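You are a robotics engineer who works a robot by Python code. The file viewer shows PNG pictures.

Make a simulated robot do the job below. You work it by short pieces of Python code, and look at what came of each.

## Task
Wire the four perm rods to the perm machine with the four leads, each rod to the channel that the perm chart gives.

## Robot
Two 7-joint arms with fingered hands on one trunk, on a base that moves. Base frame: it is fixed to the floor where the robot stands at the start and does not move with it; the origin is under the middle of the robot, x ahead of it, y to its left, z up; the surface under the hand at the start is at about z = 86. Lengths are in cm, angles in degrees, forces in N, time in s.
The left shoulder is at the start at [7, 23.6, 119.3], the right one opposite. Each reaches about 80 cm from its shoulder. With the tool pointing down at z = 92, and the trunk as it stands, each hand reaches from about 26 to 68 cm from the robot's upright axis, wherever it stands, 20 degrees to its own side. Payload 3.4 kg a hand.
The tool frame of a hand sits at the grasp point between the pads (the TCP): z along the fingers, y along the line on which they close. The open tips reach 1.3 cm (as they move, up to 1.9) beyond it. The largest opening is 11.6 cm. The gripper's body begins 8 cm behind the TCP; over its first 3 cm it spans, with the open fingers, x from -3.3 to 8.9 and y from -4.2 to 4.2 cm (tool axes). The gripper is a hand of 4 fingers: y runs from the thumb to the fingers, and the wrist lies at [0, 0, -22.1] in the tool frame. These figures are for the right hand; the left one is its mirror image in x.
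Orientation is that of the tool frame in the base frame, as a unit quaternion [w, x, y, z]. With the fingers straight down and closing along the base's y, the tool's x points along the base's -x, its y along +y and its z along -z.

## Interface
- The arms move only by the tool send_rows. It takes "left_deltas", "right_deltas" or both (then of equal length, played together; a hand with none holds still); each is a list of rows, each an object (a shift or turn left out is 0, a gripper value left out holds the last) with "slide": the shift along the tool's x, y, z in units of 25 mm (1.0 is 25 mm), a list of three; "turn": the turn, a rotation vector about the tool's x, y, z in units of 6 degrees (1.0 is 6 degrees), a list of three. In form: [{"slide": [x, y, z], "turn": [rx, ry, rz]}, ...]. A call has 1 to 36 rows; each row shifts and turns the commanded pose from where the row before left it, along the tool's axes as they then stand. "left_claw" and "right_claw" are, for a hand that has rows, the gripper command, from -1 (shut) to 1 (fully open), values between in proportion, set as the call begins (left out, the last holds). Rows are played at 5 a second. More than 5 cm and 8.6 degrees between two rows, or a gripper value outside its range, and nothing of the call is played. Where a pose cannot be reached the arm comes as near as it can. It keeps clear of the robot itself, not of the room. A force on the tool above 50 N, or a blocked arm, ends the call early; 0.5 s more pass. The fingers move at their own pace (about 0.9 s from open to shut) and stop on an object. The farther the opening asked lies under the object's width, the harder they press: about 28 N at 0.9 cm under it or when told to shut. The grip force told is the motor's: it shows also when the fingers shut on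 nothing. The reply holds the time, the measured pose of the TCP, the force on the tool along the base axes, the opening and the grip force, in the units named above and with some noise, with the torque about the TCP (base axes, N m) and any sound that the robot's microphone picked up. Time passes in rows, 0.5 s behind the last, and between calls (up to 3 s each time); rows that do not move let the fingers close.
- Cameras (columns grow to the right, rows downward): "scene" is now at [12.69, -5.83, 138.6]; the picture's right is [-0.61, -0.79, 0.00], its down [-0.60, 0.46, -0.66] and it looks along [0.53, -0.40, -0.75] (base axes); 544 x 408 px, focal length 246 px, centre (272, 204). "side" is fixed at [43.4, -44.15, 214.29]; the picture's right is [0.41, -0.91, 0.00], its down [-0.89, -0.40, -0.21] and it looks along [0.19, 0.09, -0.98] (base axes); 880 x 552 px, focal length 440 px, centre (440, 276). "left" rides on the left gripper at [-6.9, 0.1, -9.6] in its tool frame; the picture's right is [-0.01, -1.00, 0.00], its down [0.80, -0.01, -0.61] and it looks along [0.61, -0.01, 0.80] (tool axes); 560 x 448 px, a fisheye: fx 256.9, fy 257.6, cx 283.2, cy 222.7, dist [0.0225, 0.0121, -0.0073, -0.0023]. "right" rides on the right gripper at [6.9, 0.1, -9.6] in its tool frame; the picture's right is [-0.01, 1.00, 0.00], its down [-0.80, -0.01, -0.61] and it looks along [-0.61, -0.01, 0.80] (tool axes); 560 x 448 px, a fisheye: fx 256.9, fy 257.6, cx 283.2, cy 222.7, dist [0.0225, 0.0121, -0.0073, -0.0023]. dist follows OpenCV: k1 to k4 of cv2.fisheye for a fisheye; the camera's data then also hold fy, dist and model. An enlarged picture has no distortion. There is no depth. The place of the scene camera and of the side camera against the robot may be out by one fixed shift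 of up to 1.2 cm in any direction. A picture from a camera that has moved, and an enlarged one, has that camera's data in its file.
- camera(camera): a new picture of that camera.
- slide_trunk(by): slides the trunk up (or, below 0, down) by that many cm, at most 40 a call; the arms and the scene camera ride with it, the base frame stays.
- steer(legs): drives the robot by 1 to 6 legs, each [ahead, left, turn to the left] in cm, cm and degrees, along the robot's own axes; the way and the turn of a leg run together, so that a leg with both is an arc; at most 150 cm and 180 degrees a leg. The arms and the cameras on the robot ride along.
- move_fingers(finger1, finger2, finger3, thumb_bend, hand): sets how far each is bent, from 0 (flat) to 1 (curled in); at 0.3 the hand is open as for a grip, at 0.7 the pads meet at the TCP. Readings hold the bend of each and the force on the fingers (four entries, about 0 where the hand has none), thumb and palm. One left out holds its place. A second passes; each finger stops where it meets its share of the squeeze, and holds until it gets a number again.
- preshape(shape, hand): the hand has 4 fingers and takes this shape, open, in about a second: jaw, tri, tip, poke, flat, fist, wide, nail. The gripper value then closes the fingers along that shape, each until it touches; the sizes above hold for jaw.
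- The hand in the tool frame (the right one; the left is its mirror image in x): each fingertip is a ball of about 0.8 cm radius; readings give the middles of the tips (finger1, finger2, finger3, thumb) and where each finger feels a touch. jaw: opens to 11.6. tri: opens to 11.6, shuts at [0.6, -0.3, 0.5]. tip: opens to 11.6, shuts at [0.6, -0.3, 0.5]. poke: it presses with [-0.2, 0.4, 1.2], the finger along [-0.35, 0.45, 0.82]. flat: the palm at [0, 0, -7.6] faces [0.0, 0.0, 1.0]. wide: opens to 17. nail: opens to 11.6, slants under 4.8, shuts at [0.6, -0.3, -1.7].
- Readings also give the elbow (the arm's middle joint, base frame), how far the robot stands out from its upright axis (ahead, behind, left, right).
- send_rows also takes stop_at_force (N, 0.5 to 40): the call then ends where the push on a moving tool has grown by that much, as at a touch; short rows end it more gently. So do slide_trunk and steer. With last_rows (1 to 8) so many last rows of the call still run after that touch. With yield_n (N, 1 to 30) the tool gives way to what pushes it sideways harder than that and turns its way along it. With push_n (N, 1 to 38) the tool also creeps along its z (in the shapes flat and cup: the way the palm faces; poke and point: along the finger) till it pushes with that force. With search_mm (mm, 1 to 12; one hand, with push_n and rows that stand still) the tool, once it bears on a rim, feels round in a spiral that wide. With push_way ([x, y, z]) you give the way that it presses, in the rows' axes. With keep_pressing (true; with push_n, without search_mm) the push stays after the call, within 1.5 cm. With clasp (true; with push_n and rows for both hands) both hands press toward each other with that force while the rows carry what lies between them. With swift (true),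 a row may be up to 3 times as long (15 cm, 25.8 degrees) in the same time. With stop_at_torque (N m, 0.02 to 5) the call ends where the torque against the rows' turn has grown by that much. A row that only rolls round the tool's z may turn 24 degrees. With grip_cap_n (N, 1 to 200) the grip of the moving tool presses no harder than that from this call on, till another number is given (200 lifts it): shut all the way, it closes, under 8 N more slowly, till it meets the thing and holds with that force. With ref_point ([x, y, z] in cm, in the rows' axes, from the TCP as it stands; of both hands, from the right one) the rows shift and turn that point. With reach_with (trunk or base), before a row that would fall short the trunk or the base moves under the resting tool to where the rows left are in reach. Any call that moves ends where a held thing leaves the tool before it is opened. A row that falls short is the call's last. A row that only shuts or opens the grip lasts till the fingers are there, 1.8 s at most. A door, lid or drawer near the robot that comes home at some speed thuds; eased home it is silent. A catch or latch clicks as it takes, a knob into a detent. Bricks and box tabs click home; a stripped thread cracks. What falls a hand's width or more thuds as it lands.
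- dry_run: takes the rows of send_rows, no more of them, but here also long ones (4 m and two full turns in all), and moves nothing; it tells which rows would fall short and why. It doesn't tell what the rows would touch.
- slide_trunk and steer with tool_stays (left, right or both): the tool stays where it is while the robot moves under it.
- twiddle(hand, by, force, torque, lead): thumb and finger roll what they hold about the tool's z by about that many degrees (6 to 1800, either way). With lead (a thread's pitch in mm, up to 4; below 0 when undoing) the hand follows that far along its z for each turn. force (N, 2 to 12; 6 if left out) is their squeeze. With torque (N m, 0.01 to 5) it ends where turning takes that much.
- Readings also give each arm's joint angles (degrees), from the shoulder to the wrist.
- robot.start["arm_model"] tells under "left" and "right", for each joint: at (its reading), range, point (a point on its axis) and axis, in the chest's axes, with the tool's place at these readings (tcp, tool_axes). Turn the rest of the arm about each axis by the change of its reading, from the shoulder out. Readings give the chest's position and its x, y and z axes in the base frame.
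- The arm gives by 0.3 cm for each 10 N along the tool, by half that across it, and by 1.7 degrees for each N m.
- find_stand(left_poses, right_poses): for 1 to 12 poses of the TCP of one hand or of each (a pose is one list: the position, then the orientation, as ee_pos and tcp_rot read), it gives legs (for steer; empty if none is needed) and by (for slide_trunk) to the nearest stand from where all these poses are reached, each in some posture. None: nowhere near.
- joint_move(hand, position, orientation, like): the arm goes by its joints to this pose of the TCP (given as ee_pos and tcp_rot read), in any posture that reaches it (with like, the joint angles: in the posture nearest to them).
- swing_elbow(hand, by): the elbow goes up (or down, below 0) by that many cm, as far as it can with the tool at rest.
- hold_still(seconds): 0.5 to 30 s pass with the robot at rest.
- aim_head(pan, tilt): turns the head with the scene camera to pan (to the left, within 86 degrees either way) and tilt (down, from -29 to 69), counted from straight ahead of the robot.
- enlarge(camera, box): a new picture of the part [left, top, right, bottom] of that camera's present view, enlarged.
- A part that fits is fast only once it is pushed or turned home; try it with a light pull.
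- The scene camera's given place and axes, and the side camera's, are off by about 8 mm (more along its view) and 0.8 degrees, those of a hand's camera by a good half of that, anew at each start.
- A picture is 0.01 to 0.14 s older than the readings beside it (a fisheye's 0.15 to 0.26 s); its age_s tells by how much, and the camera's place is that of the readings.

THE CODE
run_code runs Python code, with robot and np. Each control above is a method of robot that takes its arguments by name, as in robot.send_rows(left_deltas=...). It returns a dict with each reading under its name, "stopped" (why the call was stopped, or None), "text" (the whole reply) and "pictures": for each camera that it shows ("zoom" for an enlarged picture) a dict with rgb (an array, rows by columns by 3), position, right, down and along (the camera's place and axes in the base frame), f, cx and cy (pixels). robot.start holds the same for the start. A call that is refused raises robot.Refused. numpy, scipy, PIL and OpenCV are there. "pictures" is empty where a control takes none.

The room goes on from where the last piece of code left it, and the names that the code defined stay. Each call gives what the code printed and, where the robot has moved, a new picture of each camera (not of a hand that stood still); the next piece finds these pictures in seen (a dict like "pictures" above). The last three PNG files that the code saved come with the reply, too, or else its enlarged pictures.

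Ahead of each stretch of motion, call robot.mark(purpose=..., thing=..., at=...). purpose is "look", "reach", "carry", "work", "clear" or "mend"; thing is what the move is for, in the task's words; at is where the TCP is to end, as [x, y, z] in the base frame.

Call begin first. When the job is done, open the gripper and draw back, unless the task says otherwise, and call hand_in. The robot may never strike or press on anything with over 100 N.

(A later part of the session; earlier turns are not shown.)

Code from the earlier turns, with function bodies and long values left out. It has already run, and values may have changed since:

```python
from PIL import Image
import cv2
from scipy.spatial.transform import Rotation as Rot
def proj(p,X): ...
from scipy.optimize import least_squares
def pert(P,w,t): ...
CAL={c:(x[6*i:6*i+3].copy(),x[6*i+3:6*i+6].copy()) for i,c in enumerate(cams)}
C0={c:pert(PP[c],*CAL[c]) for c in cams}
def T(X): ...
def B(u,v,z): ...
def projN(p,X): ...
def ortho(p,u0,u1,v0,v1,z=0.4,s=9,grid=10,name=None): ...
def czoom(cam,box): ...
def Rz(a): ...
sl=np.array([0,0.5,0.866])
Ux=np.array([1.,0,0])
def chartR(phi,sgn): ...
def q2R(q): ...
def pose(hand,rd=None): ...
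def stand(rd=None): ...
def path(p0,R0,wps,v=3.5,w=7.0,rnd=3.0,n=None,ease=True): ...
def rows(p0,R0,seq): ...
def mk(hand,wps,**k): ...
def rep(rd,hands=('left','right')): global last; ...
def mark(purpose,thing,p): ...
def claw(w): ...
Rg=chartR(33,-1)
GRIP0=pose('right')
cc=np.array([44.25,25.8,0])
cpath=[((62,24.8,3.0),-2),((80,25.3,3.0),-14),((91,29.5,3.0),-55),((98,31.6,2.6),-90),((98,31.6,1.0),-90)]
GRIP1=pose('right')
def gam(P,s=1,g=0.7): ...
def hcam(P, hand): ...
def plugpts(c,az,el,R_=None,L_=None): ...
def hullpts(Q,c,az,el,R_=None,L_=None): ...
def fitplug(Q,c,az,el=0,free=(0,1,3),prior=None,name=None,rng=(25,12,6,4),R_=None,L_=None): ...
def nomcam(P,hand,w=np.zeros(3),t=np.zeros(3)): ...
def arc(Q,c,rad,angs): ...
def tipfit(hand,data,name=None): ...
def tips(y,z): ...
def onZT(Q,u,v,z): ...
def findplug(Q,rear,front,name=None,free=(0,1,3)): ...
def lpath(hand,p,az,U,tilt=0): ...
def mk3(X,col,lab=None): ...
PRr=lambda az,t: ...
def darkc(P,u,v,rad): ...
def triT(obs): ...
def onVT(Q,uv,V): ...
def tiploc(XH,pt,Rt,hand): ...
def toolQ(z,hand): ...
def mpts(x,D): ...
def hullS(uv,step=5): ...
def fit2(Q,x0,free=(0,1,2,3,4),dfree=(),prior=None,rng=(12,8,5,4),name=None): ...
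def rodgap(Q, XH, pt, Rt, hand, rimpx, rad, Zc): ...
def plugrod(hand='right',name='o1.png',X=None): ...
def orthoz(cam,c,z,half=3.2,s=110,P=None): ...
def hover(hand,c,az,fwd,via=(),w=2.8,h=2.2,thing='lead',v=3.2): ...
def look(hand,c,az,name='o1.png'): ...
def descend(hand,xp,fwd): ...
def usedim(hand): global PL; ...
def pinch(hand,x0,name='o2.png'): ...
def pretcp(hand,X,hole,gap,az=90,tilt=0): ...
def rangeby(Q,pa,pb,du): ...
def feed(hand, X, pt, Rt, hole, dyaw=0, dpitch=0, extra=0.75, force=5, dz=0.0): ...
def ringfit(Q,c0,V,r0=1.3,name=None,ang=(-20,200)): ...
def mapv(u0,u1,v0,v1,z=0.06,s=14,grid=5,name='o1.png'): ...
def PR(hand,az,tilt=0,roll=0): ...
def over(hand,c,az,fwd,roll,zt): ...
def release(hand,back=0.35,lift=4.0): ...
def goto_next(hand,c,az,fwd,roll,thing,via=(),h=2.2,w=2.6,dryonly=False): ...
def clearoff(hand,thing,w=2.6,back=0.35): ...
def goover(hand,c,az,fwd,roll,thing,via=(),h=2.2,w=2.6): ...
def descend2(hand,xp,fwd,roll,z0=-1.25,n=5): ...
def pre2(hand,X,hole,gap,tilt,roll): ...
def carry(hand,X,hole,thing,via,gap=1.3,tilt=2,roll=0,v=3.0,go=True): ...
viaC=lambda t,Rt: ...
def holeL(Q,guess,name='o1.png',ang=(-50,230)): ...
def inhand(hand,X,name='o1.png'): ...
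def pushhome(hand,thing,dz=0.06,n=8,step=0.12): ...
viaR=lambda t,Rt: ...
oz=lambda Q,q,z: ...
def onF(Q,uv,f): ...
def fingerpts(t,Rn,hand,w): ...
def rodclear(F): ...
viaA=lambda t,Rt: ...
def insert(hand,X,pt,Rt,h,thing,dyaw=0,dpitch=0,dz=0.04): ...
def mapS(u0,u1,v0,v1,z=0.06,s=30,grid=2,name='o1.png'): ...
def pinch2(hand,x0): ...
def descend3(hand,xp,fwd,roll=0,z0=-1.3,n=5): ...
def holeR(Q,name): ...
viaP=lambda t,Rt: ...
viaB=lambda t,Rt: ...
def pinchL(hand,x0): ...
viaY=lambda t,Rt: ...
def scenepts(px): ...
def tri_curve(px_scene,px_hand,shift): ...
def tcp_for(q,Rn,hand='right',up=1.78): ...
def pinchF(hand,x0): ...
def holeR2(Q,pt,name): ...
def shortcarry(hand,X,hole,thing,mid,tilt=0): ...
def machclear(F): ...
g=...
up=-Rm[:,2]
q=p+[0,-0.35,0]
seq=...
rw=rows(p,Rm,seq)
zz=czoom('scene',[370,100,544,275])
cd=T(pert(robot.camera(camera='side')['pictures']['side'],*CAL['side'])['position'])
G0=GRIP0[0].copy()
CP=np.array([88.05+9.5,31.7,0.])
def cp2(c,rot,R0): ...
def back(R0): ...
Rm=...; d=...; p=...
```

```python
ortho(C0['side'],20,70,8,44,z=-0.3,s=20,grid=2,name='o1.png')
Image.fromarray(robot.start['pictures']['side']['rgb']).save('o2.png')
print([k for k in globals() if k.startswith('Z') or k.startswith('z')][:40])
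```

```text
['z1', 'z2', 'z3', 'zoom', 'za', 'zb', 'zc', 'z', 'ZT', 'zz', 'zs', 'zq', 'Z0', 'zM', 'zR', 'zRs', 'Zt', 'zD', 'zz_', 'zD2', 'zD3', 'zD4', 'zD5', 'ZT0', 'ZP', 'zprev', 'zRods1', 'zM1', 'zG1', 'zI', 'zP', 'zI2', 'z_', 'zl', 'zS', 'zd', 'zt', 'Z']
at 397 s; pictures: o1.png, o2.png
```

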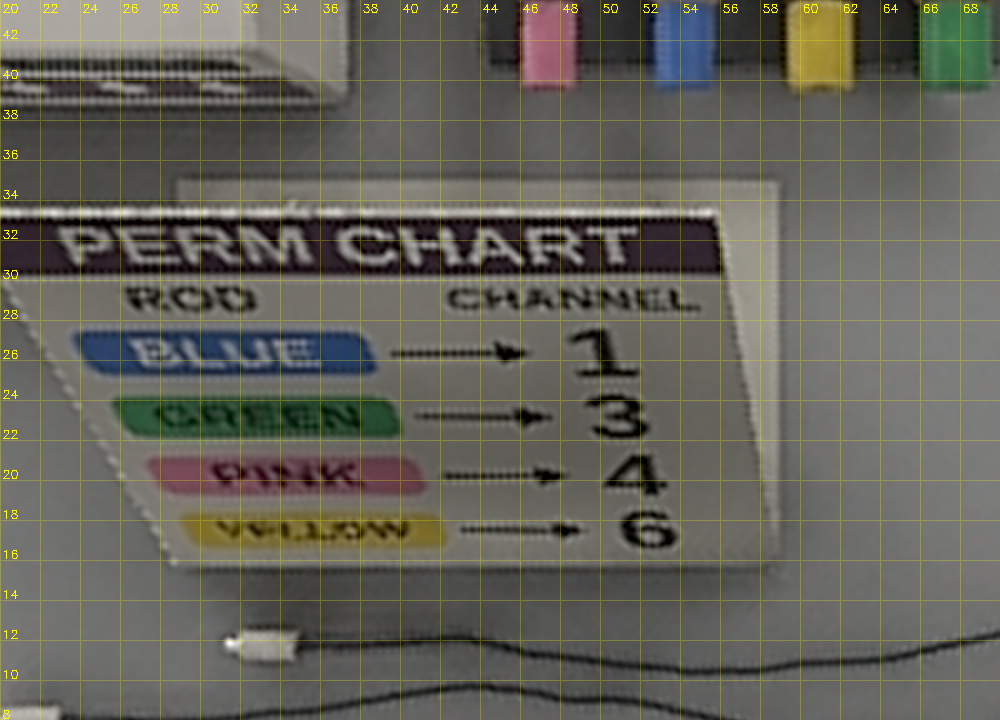

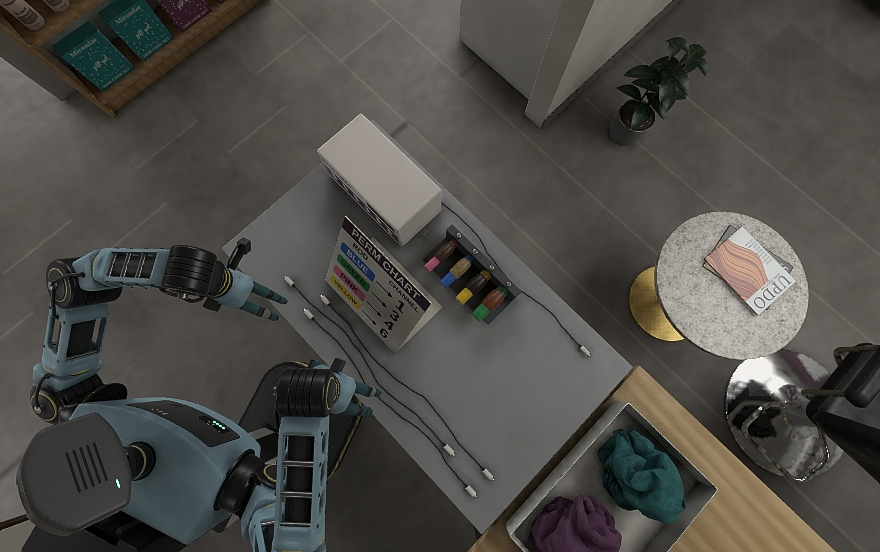

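```python
CPH=np.array([97.8,31.65,0.]); gp=np.array([101.85,31.6,23.15]); gR=Rz(-90)@Rg; zt=gR[:,2]
p,Rm=pose('right')
wp=[(np.array([70,28,22.]),PR('right',35)),(np.array([88,24,36.5]),Rot.from_rotvec(Rot.from_matrix(gR@PR('right',-108).T).as_rotvec()*0.3).as_matrix()@PR('right',-40)),(gp-zt*14+[-1.5,0,1],gR),(gp-zt*7.5,gR)]
seq=path(p,Rm,wp,v=3.6,w=7.6,rnd=3.0)
def boarddist(pts):
    q=pts-np.array([88.1,31.65,-0.5]); s=q@np.array([0.5,0,0.866]); n=q@np.array([0.866,0,-0.5])
    return np.sqrt(np.maximum(np.maximum(s-30.2,-s),0)**2+np.maximum(np.abs(q[:,1])-15,0)**2+n**2)
HP=np.array([[x,y*s,z] for x in (-1.9,1.9) for s in (1,-1) for y,z in ((3.3,0.5),(4.5,-2),(6,-4.5),(3.5,-8))]+[[8.5,0,-8.5],[-6.5,0,-13]])
print(len(seq),[round(float(boarddist(a+HP@b.T).min()),1) for a,b in seq])
rw=rows(p,Rm,seq); d=robot.dry_run(right_deltas=rw); print(d['text'][:200])
if 'every row is in reach' in d['text'] and len(rw)<=34:
    mark('reach','perm chart',gp)
    rep(robot.preshape(shape='jaw',hand='right'),hands=())
    rep(robot.send_rows(right_deltas=rw+[{}],right_claw=claw(5),grip_cap_n=200),hands=('right',))
    P=robot.camera(camera='right')['pictures']['right']; Qf,pt,Rt=hcam(P,'right'); v=gam(P,1.5)
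    for V in np.arange(16.65,46.7,2):
        for s in (30.2,27.3):
            q=projN(Qf,np.array([88.1,V,-0.5])+s*np.array([0.5,0,0.866])); cv2.circle(v,tuple(int(a*1.5) for a in q),2,(255,0,0) if s>30 else (0,255,0),-1)
    Image.fromarray(v).save('o1.png')
    mapv(44,74,31,43,z=4.85,s=32,grid=2,name='o2.png')
```

```text
30 [24.3, 24.0, 23.8, 23.6, 23.6, 23.5, 23.6, 23.5, 23.1, 22.5, 21.9, 21.3, 20.8, 19.8, 18.6, 17.5, 16.4, 15.4, 13.9, 12.1, 10.6, 9.2, 8.1, 7.3, 6.9, 7.0, 7.2, 6.1, 4.4, 3.8]
every row is in reach
right fingertips at the last pose, as now bent (base frame): [[36.2, -81.2, 116.2], [33.6, -79.1, 114.4], [34.8, -75.7, 116.6], [37.5, -77.8, 118.3]]
t 398.4 stopped: None
t 404.9 stopped: None
  right p [105.27  27.65  28.39] z [-0.42  0.55 -0.72] x [0.27 0.84 0.47] F [-0.46  0.36  0.1 ] w 4.98 g 0.1 
     q [  91  106 -106   72  140  -65   52] elb [97. -8. 52.] ff [0.1, 0.1, 0.1, 0.0, 0.0, 0.1]
  > right joints allow a turn about the tool's z of: [120.0, -230.0]
at 405 s; pictures: scene, right, side, o1.png, o2.png
```

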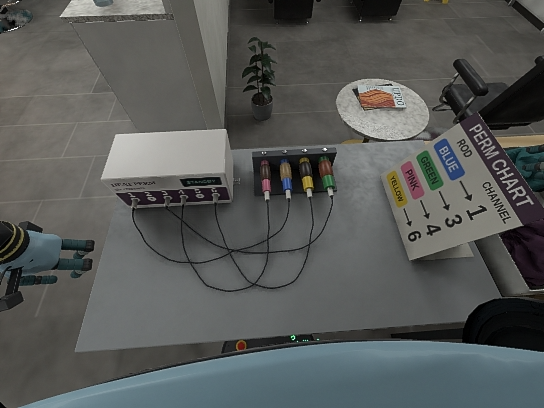

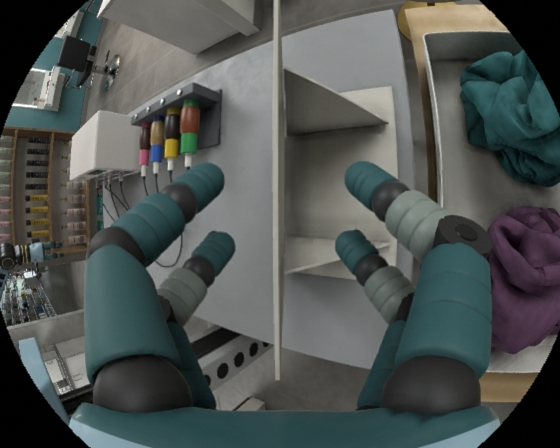

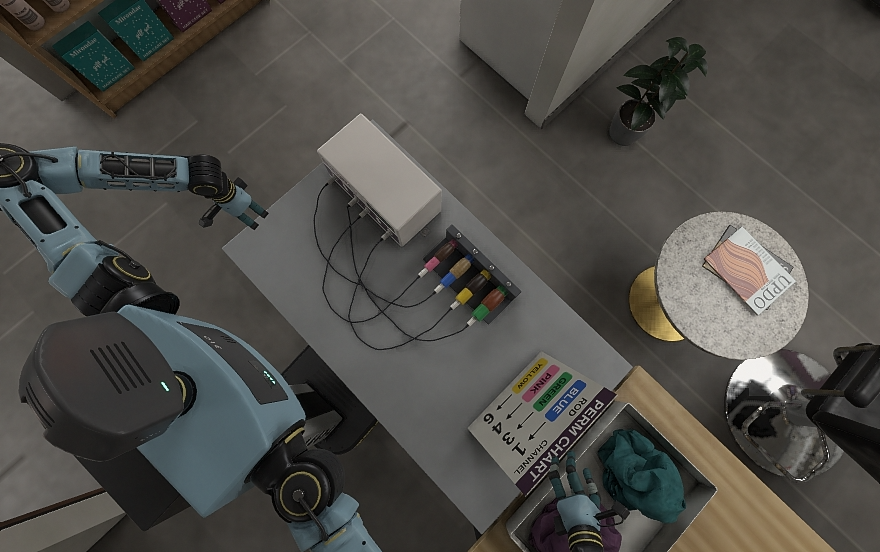

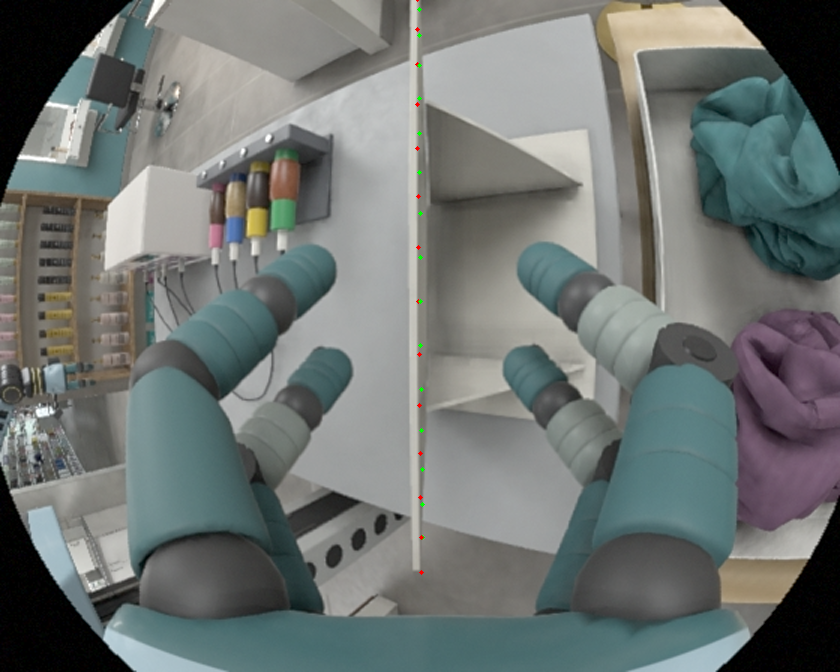

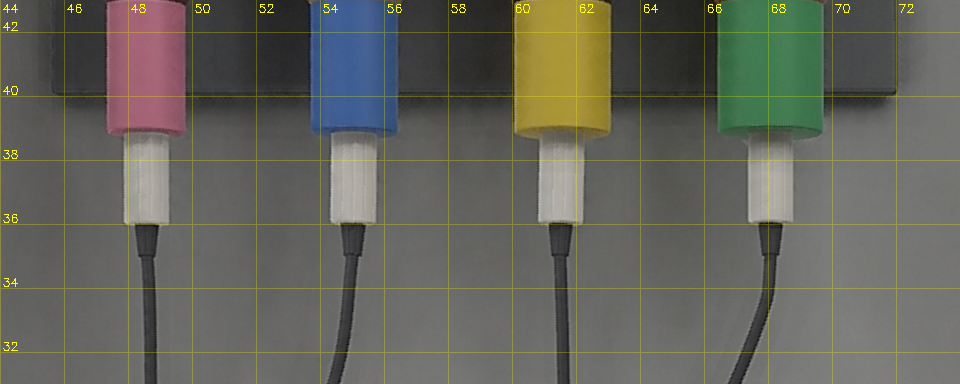

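```python
gp=np.array([101.6,31.6,23.1])
rd=rep(robot.send_rows(right_deltas=mk('right',[(gp,gR)],v=1.7)),hands=('right',))
rd=rep(robot.send_rows(right_deltas=[{}]*4,right_claw=-1),hands=('right',))
PG=pose('right'); print(rd['right_touch'])
if min(rd['right_finger forces'][:3])>1 or rd['right_grip_force']>15:
    mark('carry','perm chart, back to its place',np.array([43.95,22.8,0.9])+Rz(90)@(PG[0]-CPH))
    rd=rep(robot.send_rows(right_deltas=mk('right',[(PG[0]+[0,0,2.5],PG[1]),(PG[0]+[-1.0,-0.3,6],PG[1])],v=1.4,rnd=0.8)+[{}]),hands=('right',))
    P=robot.camera(camera='right')['pictures']['right']; Image.fromarray(gam(P,1.5)).save('o1.png')
    zz=czoom('scene',[370,60,544,275]); Image.fromarray(gam(zz,2)).save('o2.png')
```

```text
t 406.5 stopped: None
  right p [101.69  31.42  23.1 ] z [-0.42  0.54 -0.73] x [0.27 0.84 0.47] F [-0.38 -0.68 -0.4 ] w 4.98 g 0.1 
     q [  89   99 -115   73  147  -53   49] elb [97. -5. 52.] ff [0.0, 0.0, 0.0, 0.0, 0.0, 0.1]
  > right joints allow a turn about the tool's z of: [120.0, -230.0]
t 409.2 stopped: None
  right p [101.69  31.44  23.08] z [-0.42  0.55 -0.73] x [0.27 0.84 0.48] F [ 0.45 -0.04  0.1 ] w 0.0 g 27.8 
     q [  89   99 -115   73  147  -53   49] elb [97. -5. 52.] ff [26.0, 25.9, 23.8, 0.0, 28.0, 0.1]
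  > left_mean force: [0.01, -0.08, -0.02]
  > right_mean force: [0.0, 0.08, 0.12]
  > right_touch: [[1.95, 0.18, 0.32], [-1.85, -0.01, 0.42], [-1.93, -0.29, 0.39], [1.91, -0.07, 0.4]]
  > right joints allow a turn about the tool's z of: [120.0, -230.0]
[[1.95, 0.18, 0.32], [-1.85, -0.01, 0.42], [-1.93, -0.29, 0.39], [1.91, -0.07, 0.4]]
t 411.3 stopped: None
  right p [100.69  31.31  29.13] z [-0.42  0.54 -0.73] x [0.27 0.84 0.47] F [ 0.54 -0.01 -1.6 ] w 0.0 g 27.8 
     q [  88  105 -102   81  135  -58   62] elb [97. -8. 52.] ff [25.9, 26.1, 24.0, 0.0, 27.1, 0.1]
  > right_touch: [[1.9, 0.25, 0.41], [-1.87, 0.08, 0.39], [-1.82, -0.2, 0.39], [1.89, -0.14, 0.43]]
  > right joints allow a turn about the tool's z of: [110.0, -240.0]
at 411 s; pictures: scene, right, side, o1.png, o2.png
```

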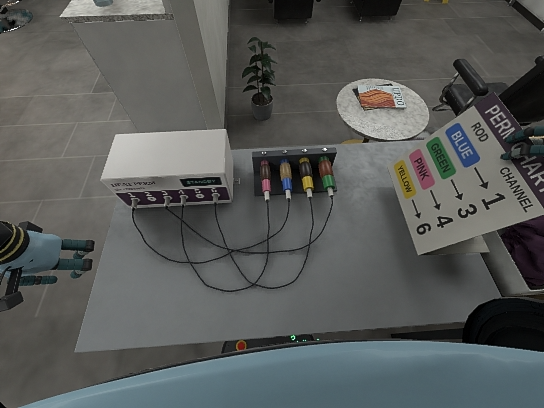

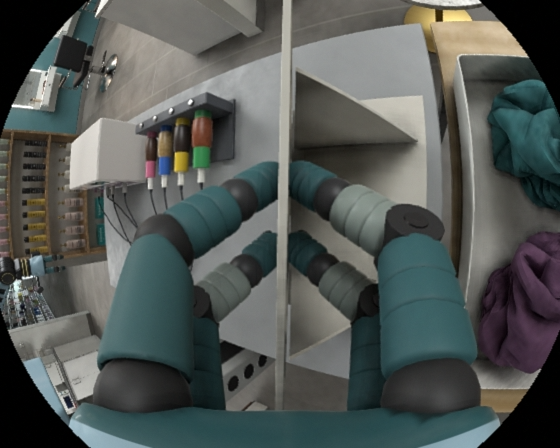

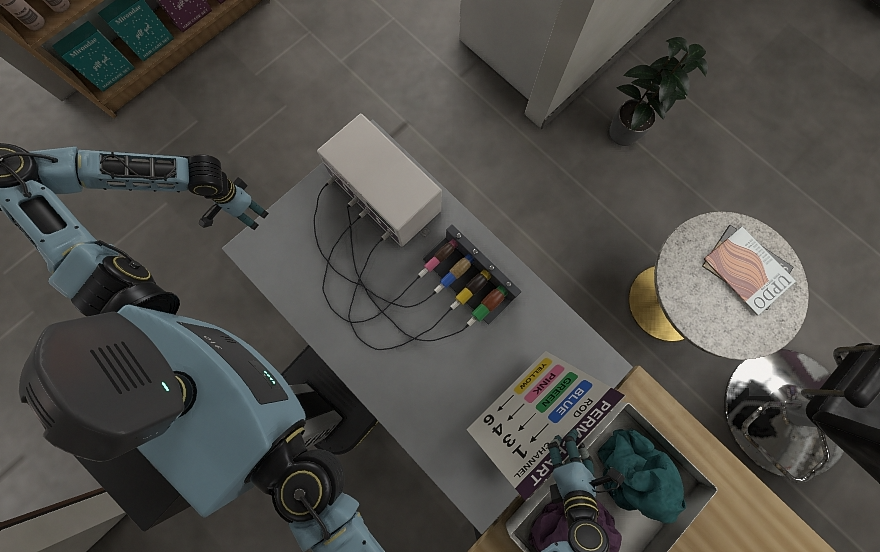

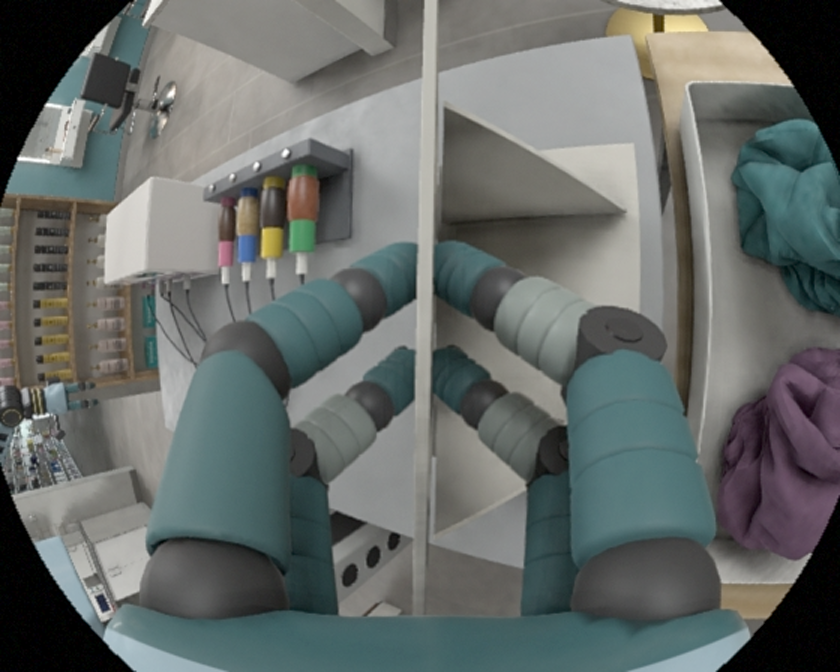

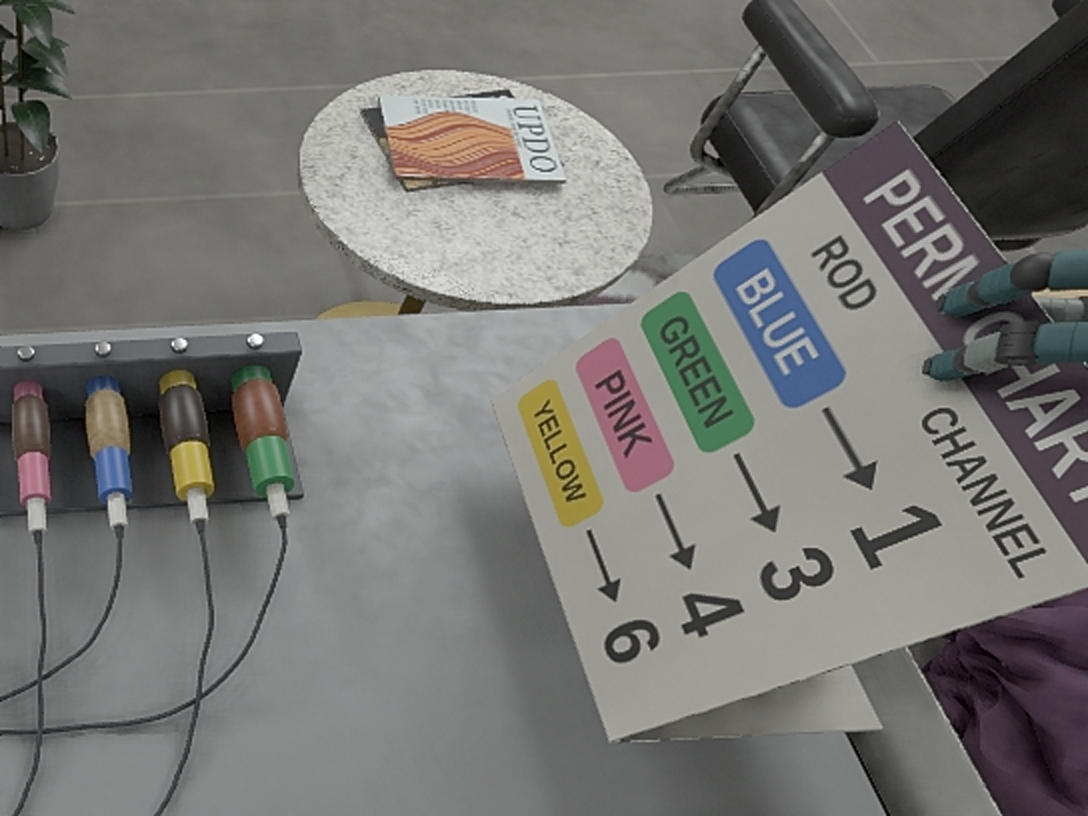

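```python
zd=czoom('side',[455,340,647,510]); Image.fromarray(gam(zd,1)).save('o1.png'); print(zd['rgb'].shape, zz['rgb'].shape)
```

```text
(552, 880, 3) (408, 544, 3)
at 411 s; pictures: o1.png
```

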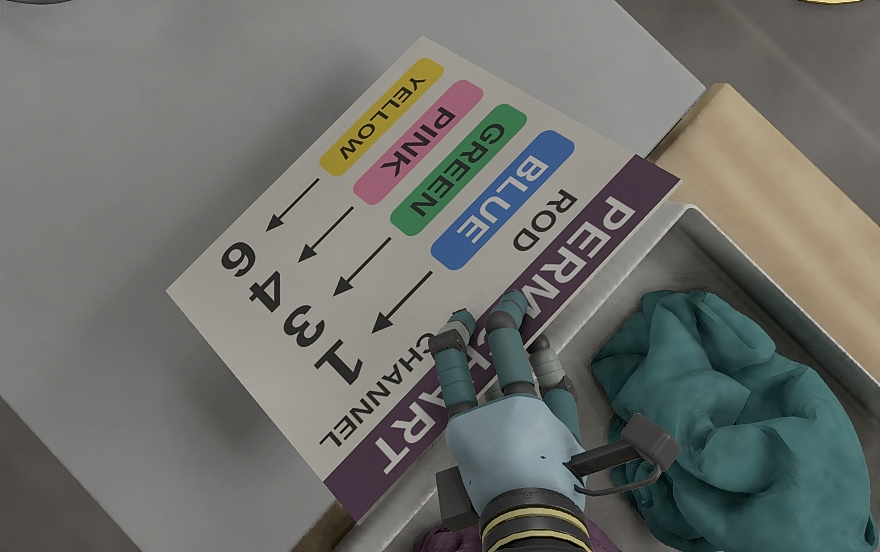

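```python
CM={'fl':(-15,-9.6,0.15),'fr':(15,-9.6,0.15),'tl':(-15,5.4,26.15),'tr':(15,5.4,26.15),'br':(15,9.6,0.3),'bl':(-15,9.6,0.3)}
def chartfit(obs,x0):
    def f(x):
        Rc=Rot.from_rotvec(np.radians(x[3:6])).as_matrix()@Rz(x0[6]); r=[]
        for P,d in obs:
            for k,uv in d.items():
                q=x[:3]+[0,0,-0.64]+Rc@np.array(CM[k]); r+=list(np.array(proj(P,B(*q)))-np.array(uv))
        return np.array(r)
    so=least_squares(f,np.array(x0[:6],float)); print('centre,lift',np.round(so.x[:3],2),'tilt about U,V,Z',np.round(so.x[3:],1),'res',np.round(so.fun,1)); return so.x
xc=chartfit([(zd,{'fl':(422,36),'fr':(165,291),'tl':(680,178),'tr':(357,523)}),(zz,{'fr':(305.5,370.5),'fl':(246.5,200.5),'tl':(448.5,60.5),'br':(440.5,364.5)})],[96.5,31,6,0,0,0,-90])
print(pose('right')[0])
```

```text
centre,lift [97.1  30.79  6.63] tilt about U,V,Z [-0.3 -1.4 -1.4] res [ 0.6 -2.1  0.6 -0.6  1.4  0.1 -0.9  0.8 -0.9  1.8 -1.6  1.  -0.8  1.   2.9  0.2]
[100.69  31.31  29.13]
at 411 s; pictures: none, as the robot has not moved
```

```python
p,Rm=pose('right'); Cn=np.array([97.1+0.25,30.79+0.4,6.3]); Lv=Rot.from_rotvec(np.radians([0.3,1.6,0])).as_matrix()
def cw(c,rot,lv=Lv): 
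    dR=Rz(rot)@lv; return (np.array(c,float)+dR@(p-Cn),dR@Rm)
wp=[cw((93,29,8),15),cw((82,24,8.5),60),cw((64,21.5,8.5),88),cw((43.95,22.4,7.0),91.4)]
seq=path(p,Rm,wp,v=2.8,w=5.0,rnd=5.0); rw=rows(p,Rm,seq); d=robot.dry_run(right_deltas=rw); print(len(rw),d['text'][:200],wp[-1][0])
if 'every row is in reach' in d['text'] and len(rw)<=35:
    rd=rep(robot.send_rows(right_deltas=rw+[{}]),hands=('right',))
    zd=czoom('side',[290,200,480,375]); Image.fromarray(gam(zd,1)).save('o1.png')
    zz=czoom('scene',[150,110,370,300]); Image.fromarray(gam(zz,2)).save('o2.png')
    P=robot.camera(camera='left')['pictures']['left']; Image.fromarray(gam(P,1.5)).save('o3.png')
```

```text
28 every row is in reach
right fingertips at the last pose, as now bent (base frame): [[59.2, -19.0, 116.9], [57.1, -21.6, 115.1], [56.1, -21.2, 115.8], [58.2, -18.6, 117.5]] [43.85 26.38 29.73]
t 418.2 stopped: None
  right p [43.63 26.24 29.87] z [-0.54 -0.45 -0.71] x [-0.84  0.26  0.47] F [ 0.3   0.33 -2.  ] w 0.0 g 27.5 
     q [  89   34 -101   93  134  -66   57] elb [81. 20. 52.] ff [26.1, 26.5, 24.7, 0.0, 27.0, 0.0]
  > right_touch: [[1.9, 0.08, 0.42], [-1.89, 0.12, 0.4], [-1.89, -0.23, 0.36], [1.85, -0.17, 0.26]]
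  > right joints allow a turn about the tool's z of: [130.0, -240.0]
at 418 s; pictures: scene, right, side, o1.png, o2.png, o3.png
```

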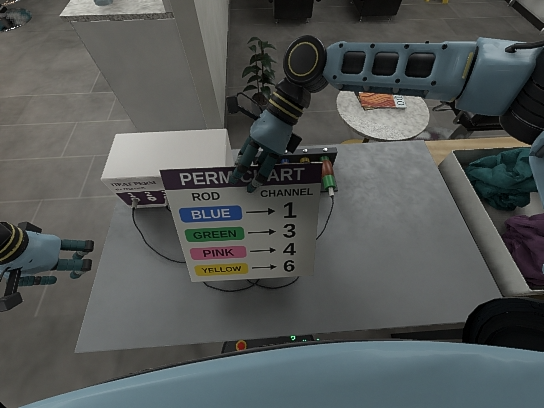

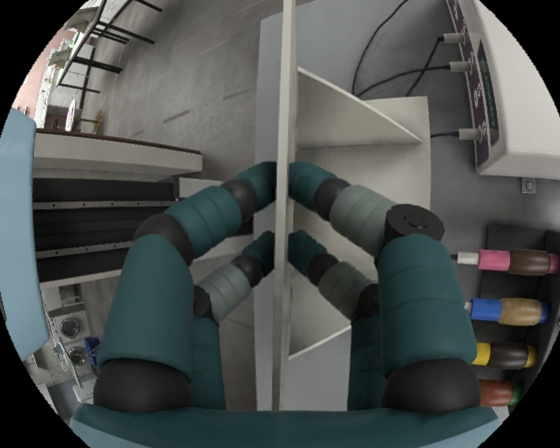

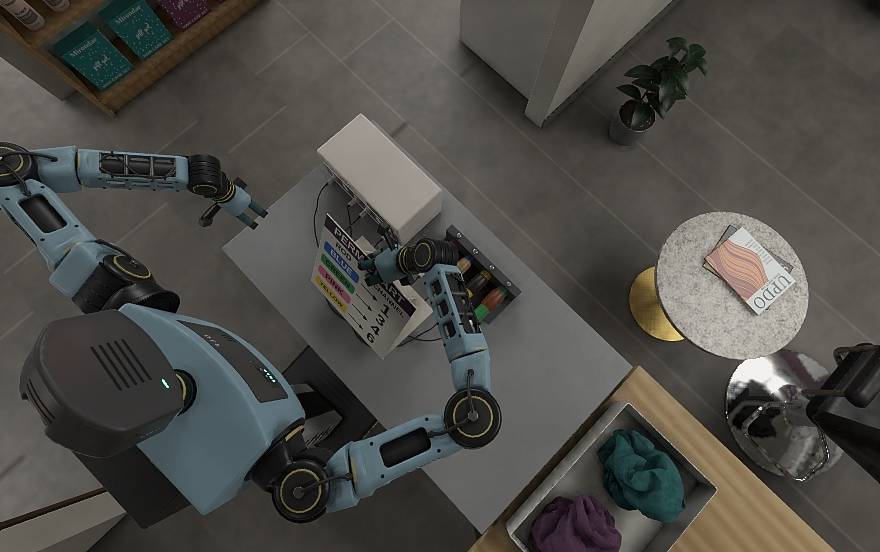

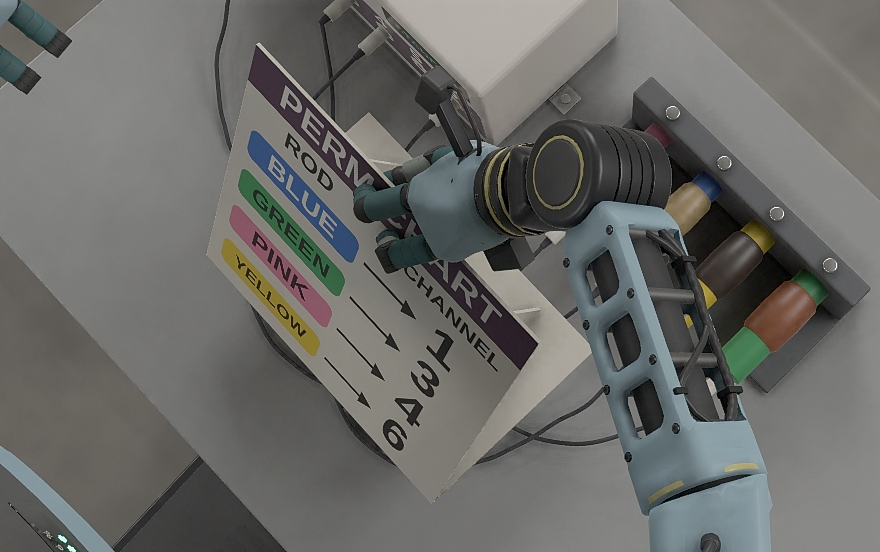

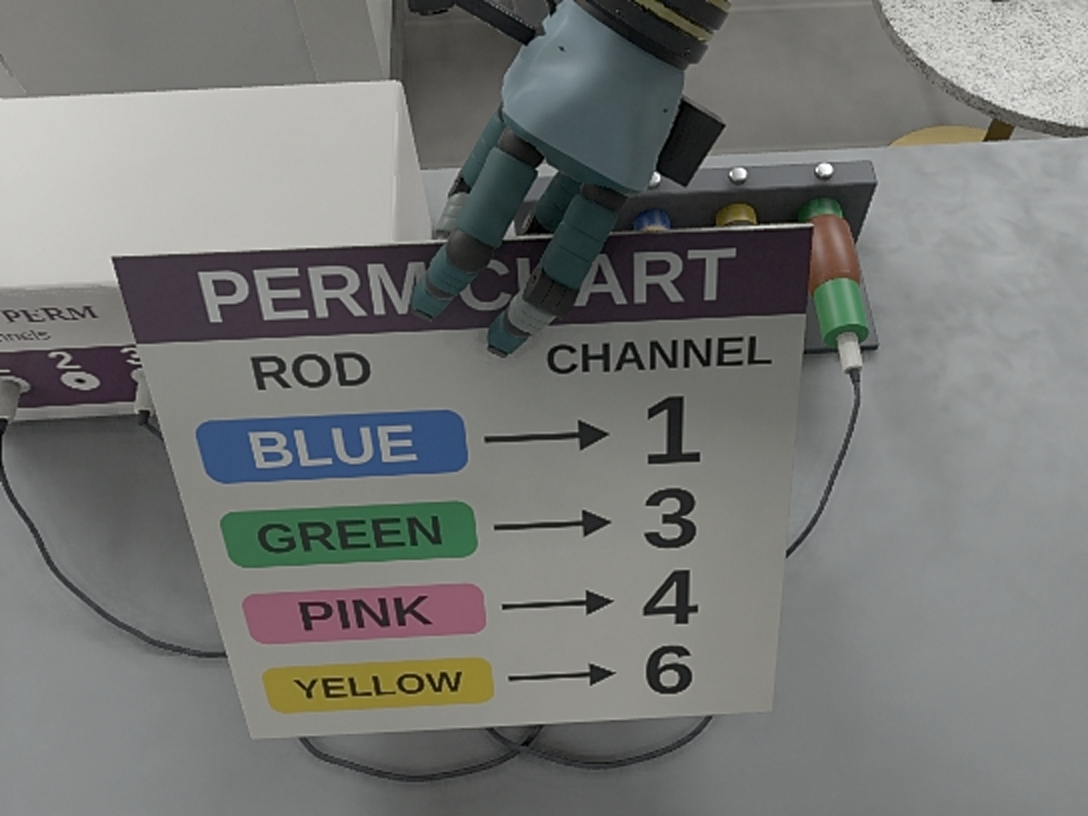

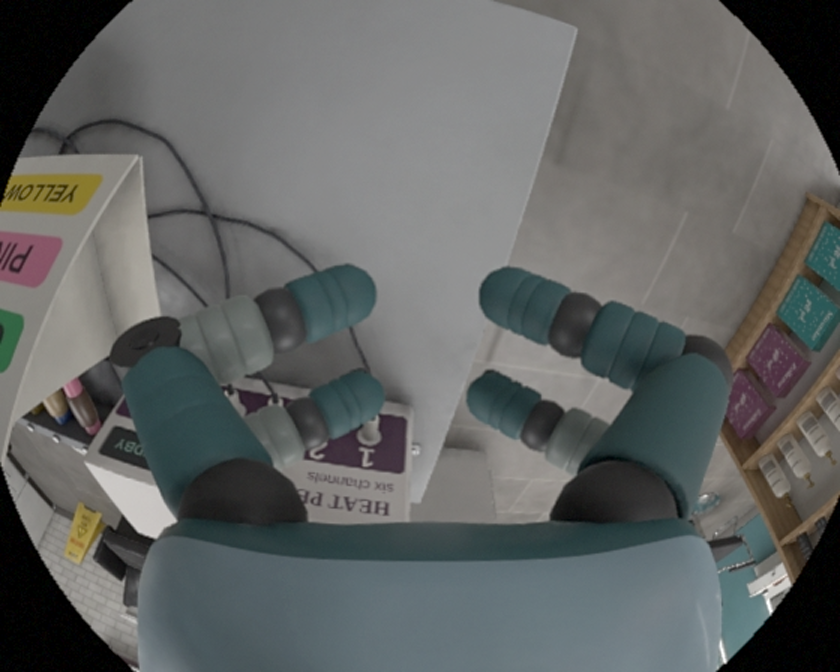

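```python
xc=chartfit([(zd,{'fl':(206,253),'fr':(433,502),'tl':(257,45),'tr':(536,346),'br':(590,352),'bl':(369,113)}),(zz,{'fl':(126,369.5),'fr':(386,355.5),'tl':(56,128.5),'tr':(406,112.5)})],[44,22,7,0,0,0,0])
# the same fit on the very first side picture
x00=chartfit([(C0['side'],{k:tuple(proj(C0['side'],B(u,v,-0.3))) for k,(u,v) in {'fl':(28.6,15.8),'fr':(58.8,15.7),'br':(58.9,35.0),'bl':(28.9,35.05),'tr':(55.8,33.3)}.items()})],[44,25,0,0,0,0,0])
```

```text
centre,lift [43.77 22.41  7.61] tilt about U,V,Z [ 1.2 -0.6 -1.3] res [ 0.3  0.3 -2.7  2.4 -1.1 -2.9  2.  -1.2  5.  -1.5 -0.3 -3.1  0.5  1.3  1.   2.6 -0.4  1.5  1.8  2.8]
centre,lift [43.89 25.37  0.51] tilt about U,V,Z [-0.3  0.2 -0.3] res [ 0.3  0.2 -0.   0.1 -0.2  0.2 -0.1 -0.4  0.  -0.1]
at 418 s; pictures: none, as the robot has not moved
```

```python
p,Rm=pose('right'); Cn=np.array([43.9,22.8,6.5]); dR=Rot.from_rotvec(np.radians([-1.5,0.5,1.0])).as_matrix(); seq=[]
for dz in [0.4,0.9,1.4,1.9,2.4,2.9,3.4,3.9,4.4,4.8,5.2,5.5,5.8,6.05,6.3,6.55,6.8,7.05,7.3]:
    Rs=Rot.from_rotvec(Rot.from_matrix(dR).as_rotvec()*min(1,dz/1.9)).as_matrix(); seq.append((Cn+Rs@(p-Cn)+[0.1*min(1,dz/1.9),0,-dz],Rs@Rm))
rd=rep(robot.send_rows(right_deltas=rows(p,Rm,seq),stop_at_force=4),hands=('right',))
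zd=czoom('side',[290,200,480,375]); Image.fromarray(gam(zd,1)).save('o1.png')
P=robot.camera(camera='right')['pictures']['right']; Image.fromarray(gam(P,1.5)).save('o2.png')
P=robot.camera(camera='left')['pictures']['left']; Image.fromarray(gam(P,1.5)).save('o3.png')
```

```text
t 421.9 stopped: stopped in row 16 (right hand): the force on the tool changed by as much as was asked; the commanded pose now lies on the row's line, as far along as the tool got
  right p [44.06 26.9  23.96] z [-0.54 -0.47 -0.7 ] x [-0.84  0.26  0.47] F [-1.15  0.2   0.4 ] w 0.01 g 28.3 
     q [  81   31 -101   85  132  -66   49] elb [80. 20. 48.] ff [26.8, 26.3, 26.2, 0.0, 27.6, 0.0]
  > right_touch: [[1.86, 0.07, 0.38], [-1.88, 0.1, 0.38], [-1.85, -0.15, 0.42], [1.89, -0.23, 0.41]]
  > right joints allow a turn about the tool's z of: [140.0, -230.0]
  > stopped in row 16 (right hand): the force on the tool changed by as much as was asked; the commanded pose now lies on the row's line, as far along as the tool got
at 422 s; pictures: scene, right, side, o1.png, o2.png, o3.png
```

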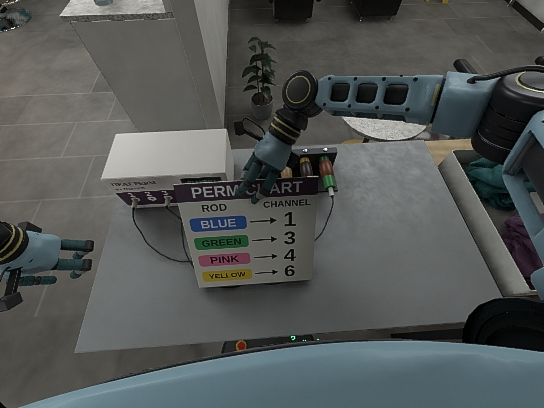

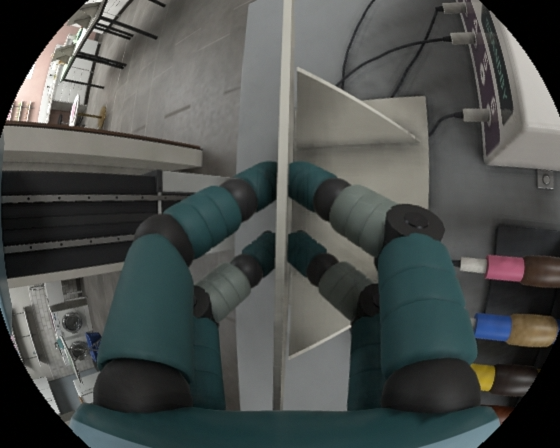

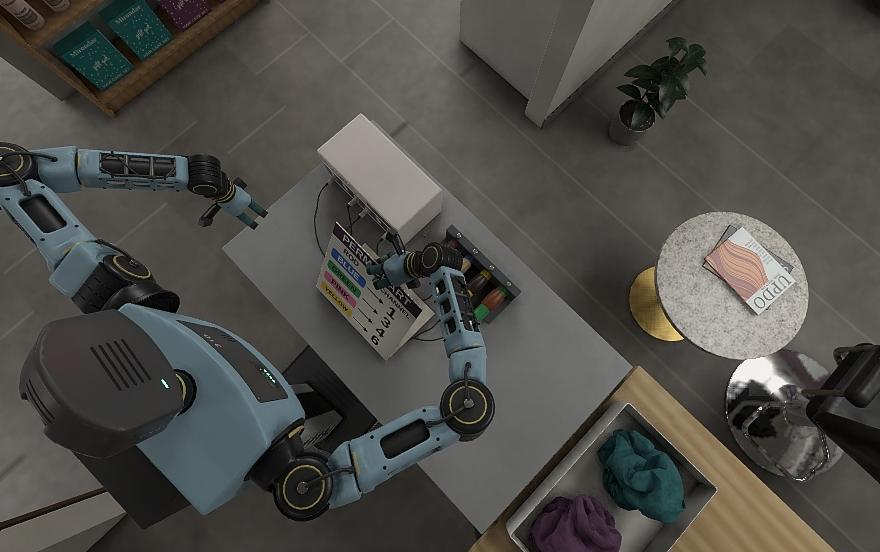

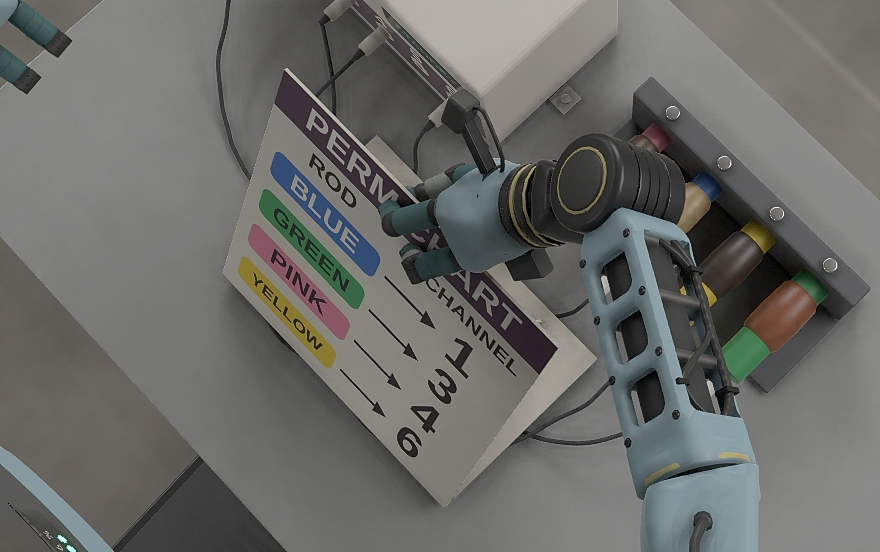

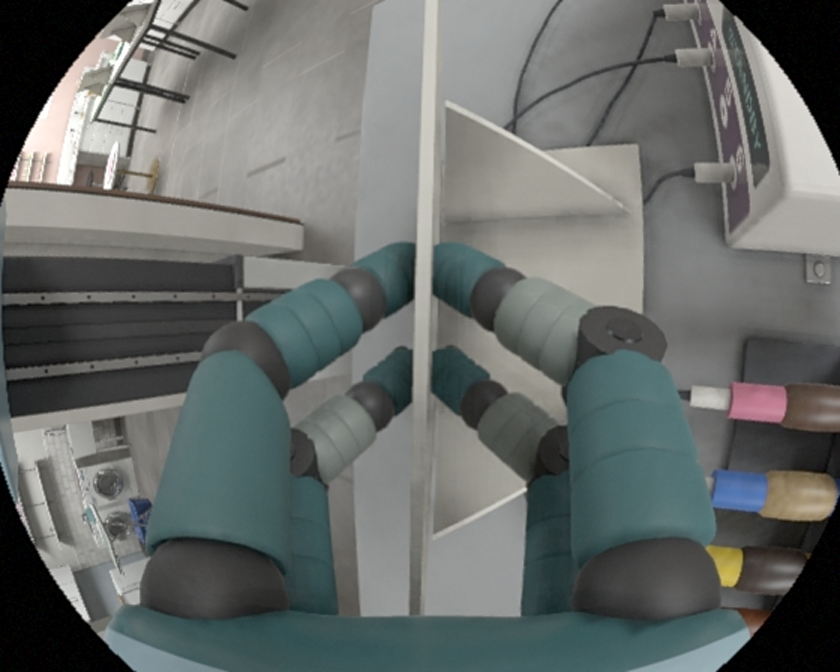

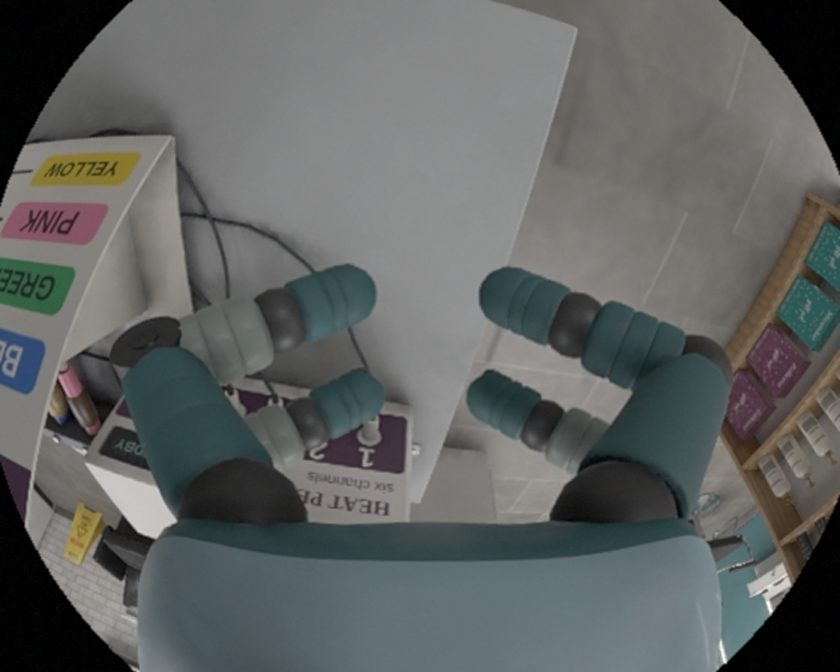

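```python
p,Rm=pose('right'); zt=Rm[:,2]; mark('clear','perm chart',np.array([72,14,38.]))
rd=rep(robot.send_rows(right_deltas=[{}]*3,right_claw=claw(5)),hands=('right',))
P=robot.camera(camera='right')['pictures']['right']; Image.fromarray(gam(P,1.5)).save('o2.png')
if max(rd['right_finger forces'])<0.5:
    wp=[(p-zt*8,Rm),(p-zt*13+[4,-4,1],Rm),(np.array([76,17,38.]),PR('right',-10))]
    rw=mk('right',wp,v=2.8,rnd=2.0); d=robot.dry_run(right_deltas=rw); print(d['text'][:100])
    if 'every row is in reach' in d['text']:
        mark('clear','perm chart',wp[-1][0]); rep(robot.send_rows(right_deltas=rw),hands=('right',))
        zd=czoom('side',[290,200,480,375]); Image.fromarray(gam(zd,1)).save('o1.png')
        mapv(4,74,8,44,z=4.85,s=16,grid=2,name='o3.png')
```

```text
t 423.4 stopped: None
  right p [44.04 26.9  23.91] z [-0.54 -0.47 -0.7 ] x [-0.84  0.26  0.47] F [0.02 0.22 0.1 ] w 5.1 g 0.1 
     q [  81   31 -101   84  132  -66   49] elb [80. 20. 48.] ff [0.0, 0.0, 0.0, 0.0, 0.0, 0.0]
  > left_mean force: [0.0, 0.08, -0.16]
  > right_mean force: [-0.24, 0.29, 0.21]
  > right joints allow a turn about the tool's z of: [140.0, -230.0]
every row is in reach
right fingertips at the last pose, as now bent (base frame): [[41.2, -47.2, 12
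t 427.5 stopped: None
  right p [76.33 17.02 37.85] z [-0.01 -0.   -1.  ] x [-0.99  0.17  0.  ] F [-0.37 -0.14 -1.  ] w 5.1 g 0.1 
     q [ 109   98  -90  142  104 -104   60] elb [97. -4. 52.] ff [0.1, 0.0, 0.0, 0.0, 0.0, 0.1]
  > right joints allow a turn about the tool's z of: [110.0, -230.0]
at 428 s; pictures: scene, right, side, o2.png, o1.png, o3.png
```

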